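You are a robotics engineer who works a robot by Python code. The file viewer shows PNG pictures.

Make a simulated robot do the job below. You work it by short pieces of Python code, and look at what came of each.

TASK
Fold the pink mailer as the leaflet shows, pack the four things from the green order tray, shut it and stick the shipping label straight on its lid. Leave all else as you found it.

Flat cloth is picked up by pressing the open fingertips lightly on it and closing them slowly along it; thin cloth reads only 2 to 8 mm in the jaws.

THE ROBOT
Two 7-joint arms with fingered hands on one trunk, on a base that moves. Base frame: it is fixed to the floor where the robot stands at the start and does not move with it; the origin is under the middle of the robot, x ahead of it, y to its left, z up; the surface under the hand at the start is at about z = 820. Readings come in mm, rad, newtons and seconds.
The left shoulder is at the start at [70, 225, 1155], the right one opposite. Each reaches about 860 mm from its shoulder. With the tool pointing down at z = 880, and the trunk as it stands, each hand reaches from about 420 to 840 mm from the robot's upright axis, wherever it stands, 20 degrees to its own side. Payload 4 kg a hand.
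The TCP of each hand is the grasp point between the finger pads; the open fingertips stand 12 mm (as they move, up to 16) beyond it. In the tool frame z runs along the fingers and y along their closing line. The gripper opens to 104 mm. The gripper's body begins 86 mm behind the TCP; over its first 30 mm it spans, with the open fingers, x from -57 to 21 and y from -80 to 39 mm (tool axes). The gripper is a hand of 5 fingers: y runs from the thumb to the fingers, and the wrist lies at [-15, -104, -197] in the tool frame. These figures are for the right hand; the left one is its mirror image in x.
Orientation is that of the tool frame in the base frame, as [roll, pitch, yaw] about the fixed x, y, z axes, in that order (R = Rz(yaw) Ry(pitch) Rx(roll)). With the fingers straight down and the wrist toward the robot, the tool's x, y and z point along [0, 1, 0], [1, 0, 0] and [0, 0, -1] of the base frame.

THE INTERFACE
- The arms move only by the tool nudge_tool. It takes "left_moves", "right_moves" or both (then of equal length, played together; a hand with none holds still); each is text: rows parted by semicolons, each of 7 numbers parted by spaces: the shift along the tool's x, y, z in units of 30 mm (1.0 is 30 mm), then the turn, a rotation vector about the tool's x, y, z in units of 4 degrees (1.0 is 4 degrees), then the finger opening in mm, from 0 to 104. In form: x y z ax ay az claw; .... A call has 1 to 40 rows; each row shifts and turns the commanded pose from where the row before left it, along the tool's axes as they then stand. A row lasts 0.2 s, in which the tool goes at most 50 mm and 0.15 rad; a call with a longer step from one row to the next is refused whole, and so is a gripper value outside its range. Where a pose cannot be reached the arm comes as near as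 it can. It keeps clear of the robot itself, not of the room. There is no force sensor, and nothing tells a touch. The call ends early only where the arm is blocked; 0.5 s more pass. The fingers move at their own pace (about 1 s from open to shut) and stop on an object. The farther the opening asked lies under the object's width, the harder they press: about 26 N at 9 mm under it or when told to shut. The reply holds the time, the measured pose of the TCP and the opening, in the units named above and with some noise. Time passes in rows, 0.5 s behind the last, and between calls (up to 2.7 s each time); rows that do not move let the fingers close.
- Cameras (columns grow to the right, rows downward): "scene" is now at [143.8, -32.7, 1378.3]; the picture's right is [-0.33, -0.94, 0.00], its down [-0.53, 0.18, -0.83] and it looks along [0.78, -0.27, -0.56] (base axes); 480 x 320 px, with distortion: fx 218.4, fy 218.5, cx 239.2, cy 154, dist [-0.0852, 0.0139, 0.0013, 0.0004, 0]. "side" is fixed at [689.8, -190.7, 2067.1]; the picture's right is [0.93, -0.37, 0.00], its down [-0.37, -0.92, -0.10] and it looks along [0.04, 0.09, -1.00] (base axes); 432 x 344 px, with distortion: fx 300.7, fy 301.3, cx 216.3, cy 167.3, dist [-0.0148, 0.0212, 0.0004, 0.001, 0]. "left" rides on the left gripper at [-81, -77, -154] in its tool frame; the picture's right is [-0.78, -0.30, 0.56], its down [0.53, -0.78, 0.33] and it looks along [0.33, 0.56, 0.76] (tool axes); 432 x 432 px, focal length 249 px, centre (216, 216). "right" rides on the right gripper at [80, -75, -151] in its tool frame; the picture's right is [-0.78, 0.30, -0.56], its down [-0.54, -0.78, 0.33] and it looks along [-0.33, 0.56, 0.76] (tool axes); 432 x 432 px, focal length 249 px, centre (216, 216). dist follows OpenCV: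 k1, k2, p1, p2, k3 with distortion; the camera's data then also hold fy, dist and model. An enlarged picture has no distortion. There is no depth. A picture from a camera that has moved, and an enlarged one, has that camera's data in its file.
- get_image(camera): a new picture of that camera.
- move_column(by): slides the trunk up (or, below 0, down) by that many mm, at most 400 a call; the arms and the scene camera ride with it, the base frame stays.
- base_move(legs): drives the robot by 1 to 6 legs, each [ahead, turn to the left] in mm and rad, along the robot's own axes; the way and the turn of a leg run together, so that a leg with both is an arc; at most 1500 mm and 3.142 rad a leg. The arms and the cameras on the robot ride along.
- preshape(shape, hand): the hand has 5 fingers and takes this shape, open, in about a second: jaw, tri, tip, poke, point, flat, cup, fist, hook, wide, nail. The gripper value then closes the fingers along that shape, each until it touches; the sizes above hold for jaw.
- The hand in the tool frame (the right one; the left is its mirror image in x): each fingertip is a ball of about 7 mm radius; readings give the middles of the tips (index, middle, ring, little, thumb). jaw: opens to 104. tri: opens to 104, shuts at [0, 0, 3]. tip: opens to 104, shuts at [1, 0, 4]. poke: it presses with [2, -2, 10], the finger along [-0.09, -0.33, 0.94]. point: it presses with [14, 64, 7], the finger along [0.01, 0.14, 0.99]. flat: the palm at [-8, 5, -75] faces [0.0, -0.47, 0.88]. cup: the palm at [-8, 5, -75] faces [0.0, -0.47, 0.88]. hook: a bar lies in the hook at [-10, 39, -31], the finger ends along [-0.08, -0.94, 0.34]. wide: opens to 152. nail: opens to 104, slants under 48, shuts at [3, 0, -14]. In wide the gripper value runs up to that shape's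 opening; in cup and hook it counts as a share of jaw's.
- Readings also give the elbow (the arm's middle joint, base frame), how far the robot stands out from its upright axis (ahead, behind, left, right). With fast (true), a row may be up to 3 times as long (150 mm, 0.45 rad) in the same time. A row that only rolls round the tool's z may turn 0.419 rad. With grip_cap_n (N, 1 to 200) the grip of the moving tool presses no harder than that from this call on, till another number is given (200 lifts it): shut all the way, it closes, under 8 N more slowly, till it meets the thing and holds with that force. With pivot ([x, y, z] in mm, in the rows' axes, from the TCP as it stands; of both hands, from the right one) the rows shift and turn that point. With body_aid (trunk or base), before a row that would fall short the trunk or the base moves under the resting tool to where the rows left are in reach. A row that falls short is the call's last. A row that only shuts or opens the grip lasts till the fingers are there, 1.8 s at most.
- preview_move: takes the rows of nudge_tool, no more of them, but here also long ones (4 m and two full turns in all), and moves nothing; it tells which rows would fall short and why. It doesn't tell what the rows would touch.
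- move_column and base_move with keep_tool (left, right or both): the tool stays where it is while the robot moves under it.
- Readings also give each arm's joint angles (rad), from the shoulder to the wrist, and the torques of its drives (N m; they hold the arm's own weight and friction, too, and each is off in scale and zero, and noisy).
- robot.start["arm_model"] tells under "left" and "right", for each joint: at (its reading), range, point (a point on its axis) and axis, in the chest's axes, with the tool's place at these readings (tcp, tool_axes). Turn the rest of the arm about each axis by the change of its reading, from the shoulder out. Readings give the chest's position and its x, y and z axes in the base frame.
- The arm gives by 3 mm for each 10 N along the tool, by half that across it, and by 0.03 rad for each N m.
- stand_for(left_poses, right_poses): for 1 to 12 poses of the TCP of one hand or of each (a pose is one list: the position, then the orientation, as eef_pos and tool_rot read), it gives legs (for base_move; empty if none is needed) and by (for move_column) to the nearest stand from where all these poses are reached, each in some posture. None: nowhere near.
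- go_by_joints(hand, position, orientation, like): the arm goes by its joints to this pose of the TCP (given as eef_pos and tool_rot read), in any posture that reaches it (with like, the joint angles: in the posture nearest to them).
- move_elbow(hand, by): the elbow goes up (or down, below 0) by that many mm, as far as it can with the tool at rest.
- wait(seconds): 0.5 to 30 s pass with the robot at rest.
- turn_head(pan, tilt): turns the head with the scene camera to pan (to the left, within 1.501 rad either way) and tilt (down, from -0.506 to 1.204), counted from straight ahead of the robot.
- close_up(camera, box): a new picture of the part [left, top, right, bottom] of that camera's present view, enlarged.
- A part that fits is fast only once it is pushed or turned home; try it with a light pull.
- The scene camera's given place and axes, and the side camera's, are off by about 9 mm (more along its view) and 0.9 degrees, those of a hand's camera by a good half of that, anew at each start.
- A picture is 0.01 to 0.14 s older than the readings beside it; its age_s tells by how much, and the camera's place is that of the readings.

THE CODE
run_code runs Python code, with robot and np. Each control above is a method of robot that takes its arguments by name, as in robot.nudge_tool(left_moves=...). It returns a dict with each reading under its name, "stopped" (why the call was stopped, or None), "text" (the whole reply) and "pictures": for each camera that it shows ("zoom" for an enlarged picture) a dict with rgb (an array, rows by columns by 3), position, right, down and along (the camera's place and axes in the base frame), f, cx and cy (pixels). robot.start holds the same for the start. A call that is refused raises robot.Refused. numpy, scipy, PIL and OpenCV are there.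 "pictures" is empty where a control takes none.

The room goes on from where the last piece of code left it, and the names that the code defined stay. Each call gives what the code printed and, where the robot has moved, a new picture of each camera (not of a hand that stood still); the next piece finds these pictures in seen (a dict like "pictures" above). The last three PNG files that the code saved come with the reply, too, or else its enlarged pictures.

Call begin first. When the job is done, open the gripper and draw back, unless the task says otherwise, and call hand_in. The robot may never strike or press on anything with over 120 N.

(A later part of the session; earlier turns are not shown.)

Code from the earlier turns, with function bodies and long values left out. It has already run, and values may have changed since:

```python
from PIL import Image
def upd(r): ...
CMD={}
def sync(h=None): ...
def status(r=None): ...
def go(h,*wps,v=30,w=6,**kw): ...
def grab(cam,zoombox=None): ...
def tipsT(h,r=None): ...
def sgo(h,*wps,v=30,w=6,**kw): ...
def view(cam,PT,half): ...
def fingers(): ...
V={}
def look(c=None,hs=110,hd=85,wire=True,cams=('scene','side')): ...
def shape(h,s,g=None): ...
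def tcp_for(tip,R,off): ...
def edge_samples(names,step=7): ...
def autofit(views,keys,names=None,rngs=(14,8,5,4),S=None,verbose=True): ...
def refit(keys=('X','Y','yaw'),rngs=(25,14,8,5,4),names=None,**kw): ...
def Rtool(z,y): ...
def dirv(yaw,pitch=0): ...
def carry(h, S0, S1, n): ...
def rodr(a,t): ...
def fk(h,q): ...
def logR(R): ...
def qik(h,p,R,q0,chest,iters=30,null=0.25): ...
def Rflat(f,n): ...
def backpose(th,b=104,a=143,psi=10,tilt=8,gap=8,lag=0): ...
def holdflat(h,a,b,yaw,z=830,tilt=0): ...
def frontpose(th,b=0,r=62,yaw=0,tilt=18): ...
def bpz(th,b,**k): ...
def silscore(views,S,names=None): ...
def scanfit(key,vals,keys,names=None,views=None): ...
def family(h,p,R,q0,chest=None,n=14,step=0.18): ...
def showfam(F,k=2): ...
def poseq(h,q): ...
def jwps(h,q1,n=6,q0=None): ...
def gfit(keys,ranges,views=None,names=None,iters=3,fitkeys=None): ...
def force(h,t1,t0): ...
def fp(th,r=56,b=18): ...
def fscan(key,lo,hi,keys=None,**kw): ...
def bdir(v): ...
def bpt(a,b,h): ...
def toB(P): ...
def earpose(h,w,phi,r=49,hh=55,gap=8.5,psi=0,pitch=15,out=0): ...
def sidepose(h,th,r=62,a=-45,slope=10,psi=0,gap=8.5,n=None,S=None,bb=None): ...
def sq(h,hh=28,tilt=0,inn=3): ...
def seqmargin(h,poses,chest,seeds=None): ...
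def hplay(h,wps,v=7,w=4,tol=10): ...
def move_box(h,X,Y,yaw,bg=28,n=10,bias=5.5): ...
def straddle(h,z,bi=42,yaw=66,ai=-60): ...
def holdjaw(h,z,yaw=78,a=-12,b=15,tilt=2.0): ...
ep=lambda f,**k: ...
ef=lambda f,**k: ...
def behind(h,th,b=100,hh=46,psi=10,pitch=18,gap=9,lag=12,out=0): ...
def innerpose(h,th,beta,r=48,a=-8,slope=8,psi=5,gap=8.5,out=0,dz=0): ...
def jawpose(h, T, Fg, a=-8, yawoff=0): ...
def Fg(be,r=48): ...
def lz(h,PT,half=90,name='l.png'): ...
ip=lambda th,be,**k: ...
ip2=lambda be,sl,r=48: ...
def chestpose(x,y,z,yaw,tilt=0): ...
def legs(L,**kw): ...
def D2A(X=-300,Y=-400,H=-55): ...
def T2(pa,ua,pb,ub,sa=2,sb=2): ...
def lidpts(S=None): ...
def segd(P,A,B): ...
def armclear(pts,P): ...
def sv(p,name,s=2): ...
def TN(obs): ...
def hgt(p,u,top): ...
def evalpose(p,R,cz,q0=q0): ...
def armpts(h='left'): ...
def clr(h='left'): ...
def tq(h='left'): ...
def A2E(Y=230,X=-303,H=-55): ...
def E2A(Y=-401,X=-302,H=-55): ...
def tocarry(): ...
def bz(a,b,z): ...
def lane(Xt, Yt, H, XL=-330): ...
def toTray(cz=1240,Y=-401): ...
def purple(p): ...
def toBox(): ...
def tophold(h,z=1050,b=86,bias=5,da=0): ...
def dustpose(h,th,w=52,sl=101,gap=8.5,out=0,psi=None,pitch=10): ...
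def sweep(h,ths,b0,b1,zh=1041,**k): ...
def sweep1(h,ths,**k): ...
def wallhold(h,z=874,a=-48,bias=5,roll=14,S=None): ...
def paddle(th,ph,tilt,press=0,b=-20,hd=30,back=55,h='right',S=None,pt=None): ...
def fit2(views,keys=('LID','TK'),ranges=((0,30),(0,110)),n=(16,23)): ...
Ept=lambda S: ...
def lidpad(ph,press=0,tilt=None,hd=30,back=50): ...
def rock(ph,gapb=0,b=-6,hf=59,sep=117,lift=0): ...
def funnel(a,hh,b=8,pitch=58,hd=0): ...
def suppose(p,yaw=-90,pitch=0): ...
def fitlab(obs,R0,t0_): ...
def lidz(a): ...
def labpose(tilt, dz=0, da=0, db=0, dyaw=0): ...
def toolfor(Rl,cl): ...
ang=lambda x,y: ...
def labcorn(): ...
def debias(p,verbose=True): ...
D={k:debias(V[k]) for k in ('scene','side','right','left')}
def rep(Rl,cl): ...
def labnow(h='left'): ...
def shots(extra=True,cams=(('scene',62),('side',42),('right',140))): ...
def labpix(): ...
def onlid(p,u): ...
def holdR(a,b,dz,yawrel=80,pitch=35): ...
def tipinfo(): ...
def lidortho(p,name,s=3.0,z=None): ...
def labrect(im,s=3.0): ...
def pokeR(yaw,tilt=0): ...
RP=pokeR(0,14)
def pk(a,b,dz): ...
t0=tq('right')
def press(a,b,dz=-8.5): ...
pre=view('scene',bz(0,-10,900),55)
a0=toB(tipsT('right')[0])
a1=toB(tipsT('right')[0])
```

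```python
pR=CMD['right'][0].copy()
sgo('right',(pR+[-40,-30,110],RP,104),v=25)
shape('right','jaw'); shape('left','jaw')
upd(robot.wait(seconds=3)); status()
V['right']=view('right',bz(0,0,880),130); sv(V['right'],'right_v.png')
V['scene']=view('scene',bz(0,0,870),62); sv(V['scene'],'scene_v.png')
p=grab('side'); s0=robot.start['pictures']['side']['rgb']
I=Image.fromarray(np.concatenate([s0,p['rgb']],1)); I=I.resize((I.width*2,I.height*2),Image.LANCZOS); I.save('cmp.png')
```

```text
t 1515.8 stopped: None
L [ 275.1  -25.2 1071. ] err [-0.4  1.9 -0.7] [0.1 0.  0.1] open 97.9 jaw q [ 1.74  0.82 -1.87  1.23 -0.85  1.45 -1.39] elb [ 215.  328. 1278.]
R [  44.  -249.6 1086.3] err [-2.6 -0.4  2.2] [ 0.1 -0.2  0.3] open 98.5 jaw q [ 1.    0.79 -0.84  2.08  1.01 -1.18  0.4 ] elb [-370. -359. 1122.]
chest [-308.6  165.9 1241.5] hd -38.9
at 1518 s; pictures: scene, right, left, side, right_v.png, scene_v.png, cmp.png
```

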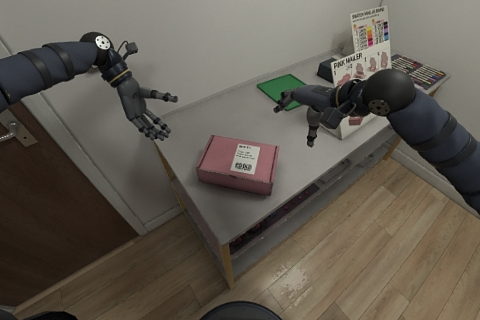

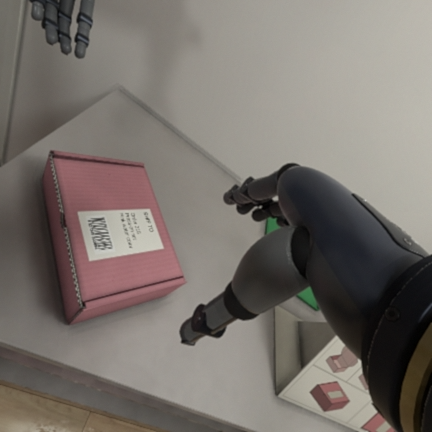

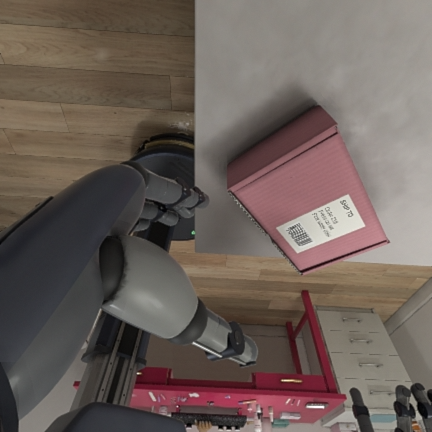

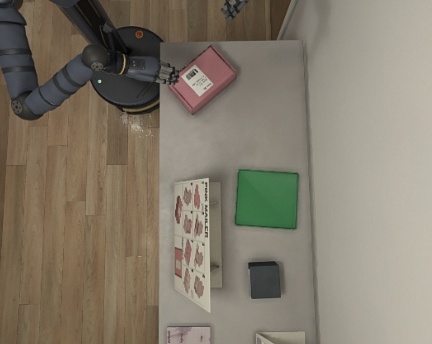

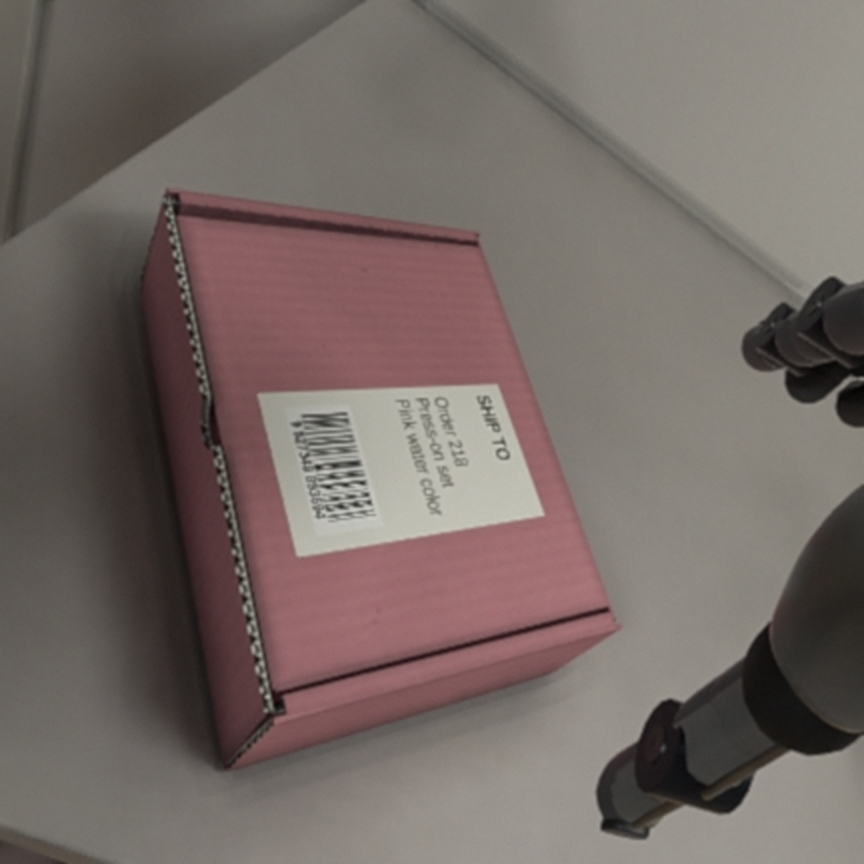

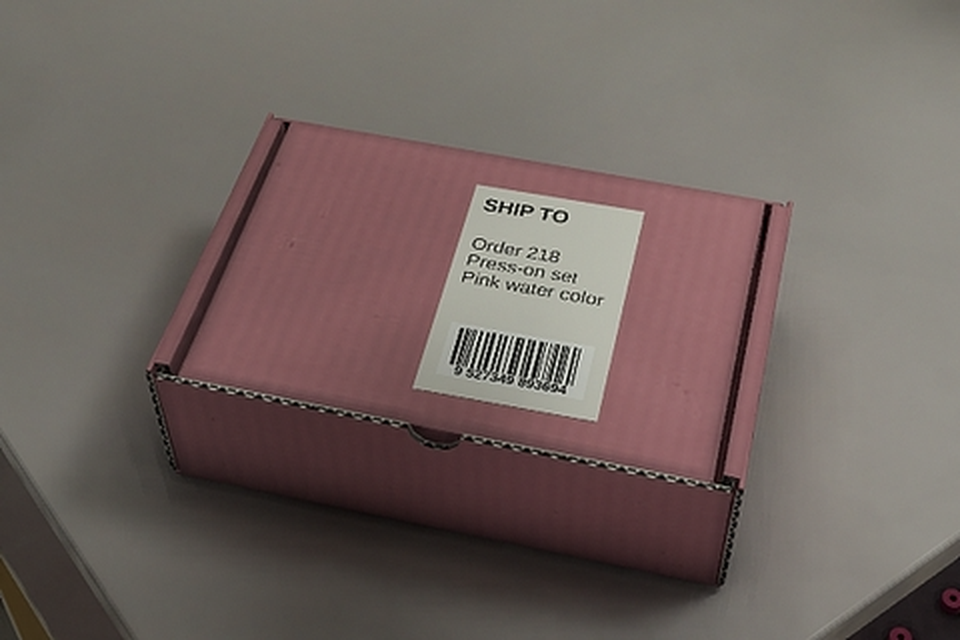

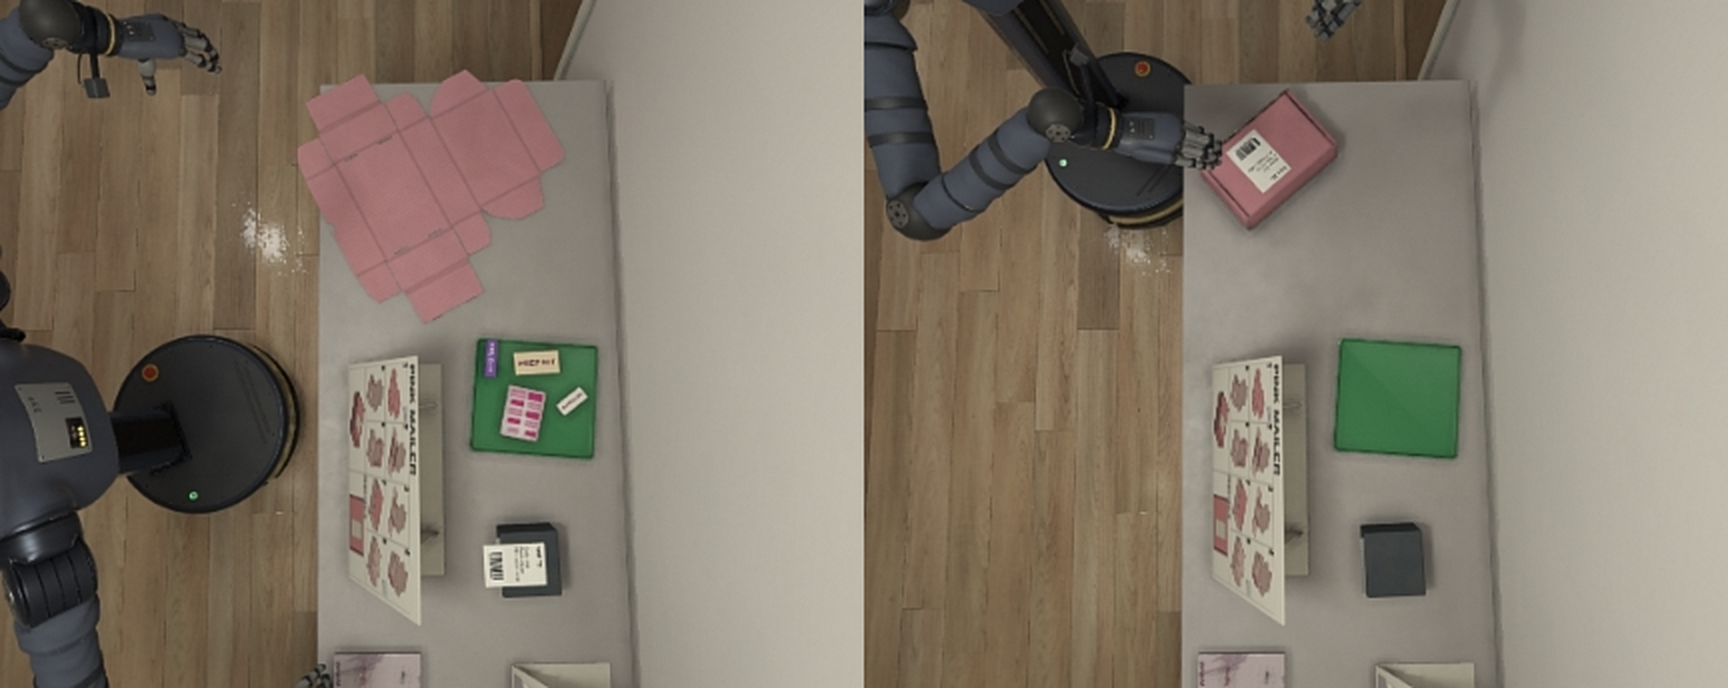

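```python
legs([(-130,0)]); upd(robot.wait(seconds=10)); sync(); status()
V['side']=view('side',bz(0,-10,890),45); D['side']=debias(V['side']); print(labrect(lidortho(D['side'],None))); sv(V['side'],'side_v.png')
V['scene']=view('scene',bz(0,0,870),55); sv(V['scene'],'scene_v.png')
```

```text
base [-408.6  247.2  -39. ] None
t 1531.0 stopped: None
L [ 175.1   53.2 1071.1] err [0. 0. 0.] [0. 0. 0.] open 97.9 jaw q [ 1.74  0.82 -1.87  1.23 -0.85  1.45 -1.39] elb [ 117.  409. 1276.]
R [ -54.7 -169.9 1086.8] err [0. 0. 0.] [0. 0. 0.] open 98.5 jaw q [ 1.    0.79 -0.84  2.07  1.02 -1.18  0.4 ] elb [-470. -277. 1127.]
chest [-407.7  246.7 1242.5] hd -39.0
{'X': 175.4, 'Y': -182.8, 'yaw': -49.8} n [177] med 0.13
{'left': (16.8, 0.87), 'right': (-59.4, 0.9), 'back': (54.7, 0.76), 'front': (-59.4, 0.86)}
at 1533 s; pictures: scene, right, left, side, side_v.png, scene_v.png
```

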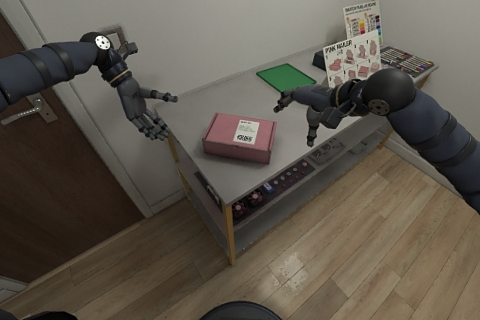

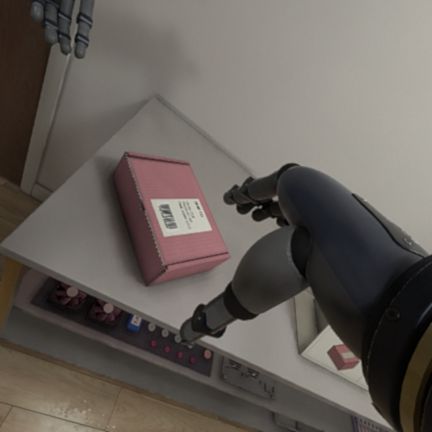

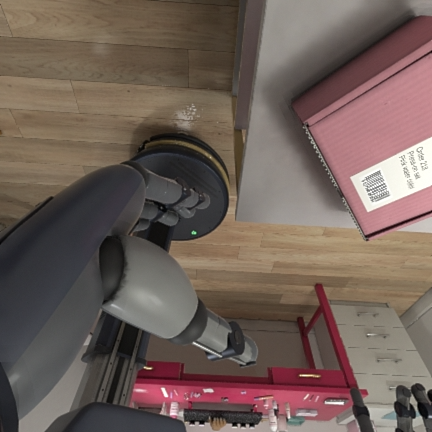

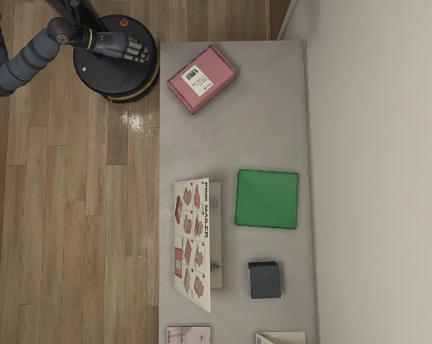

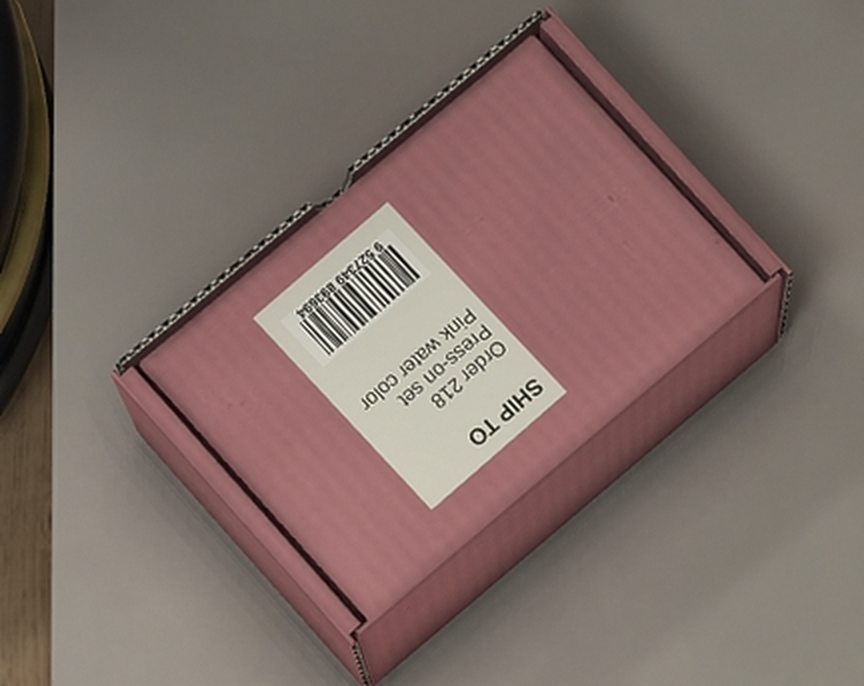

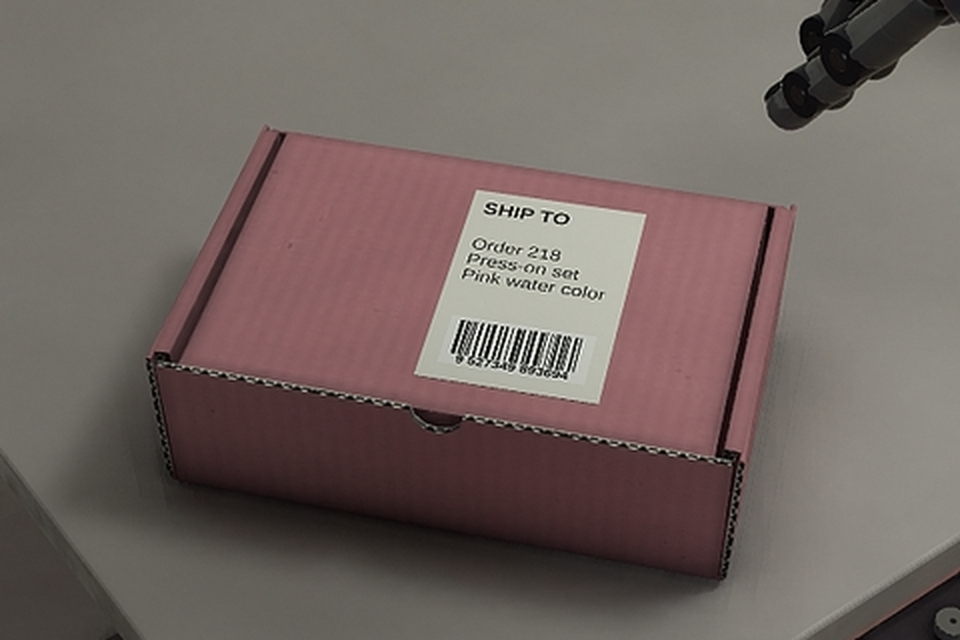

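Request:
hand_in()

```text
Handed in.
```

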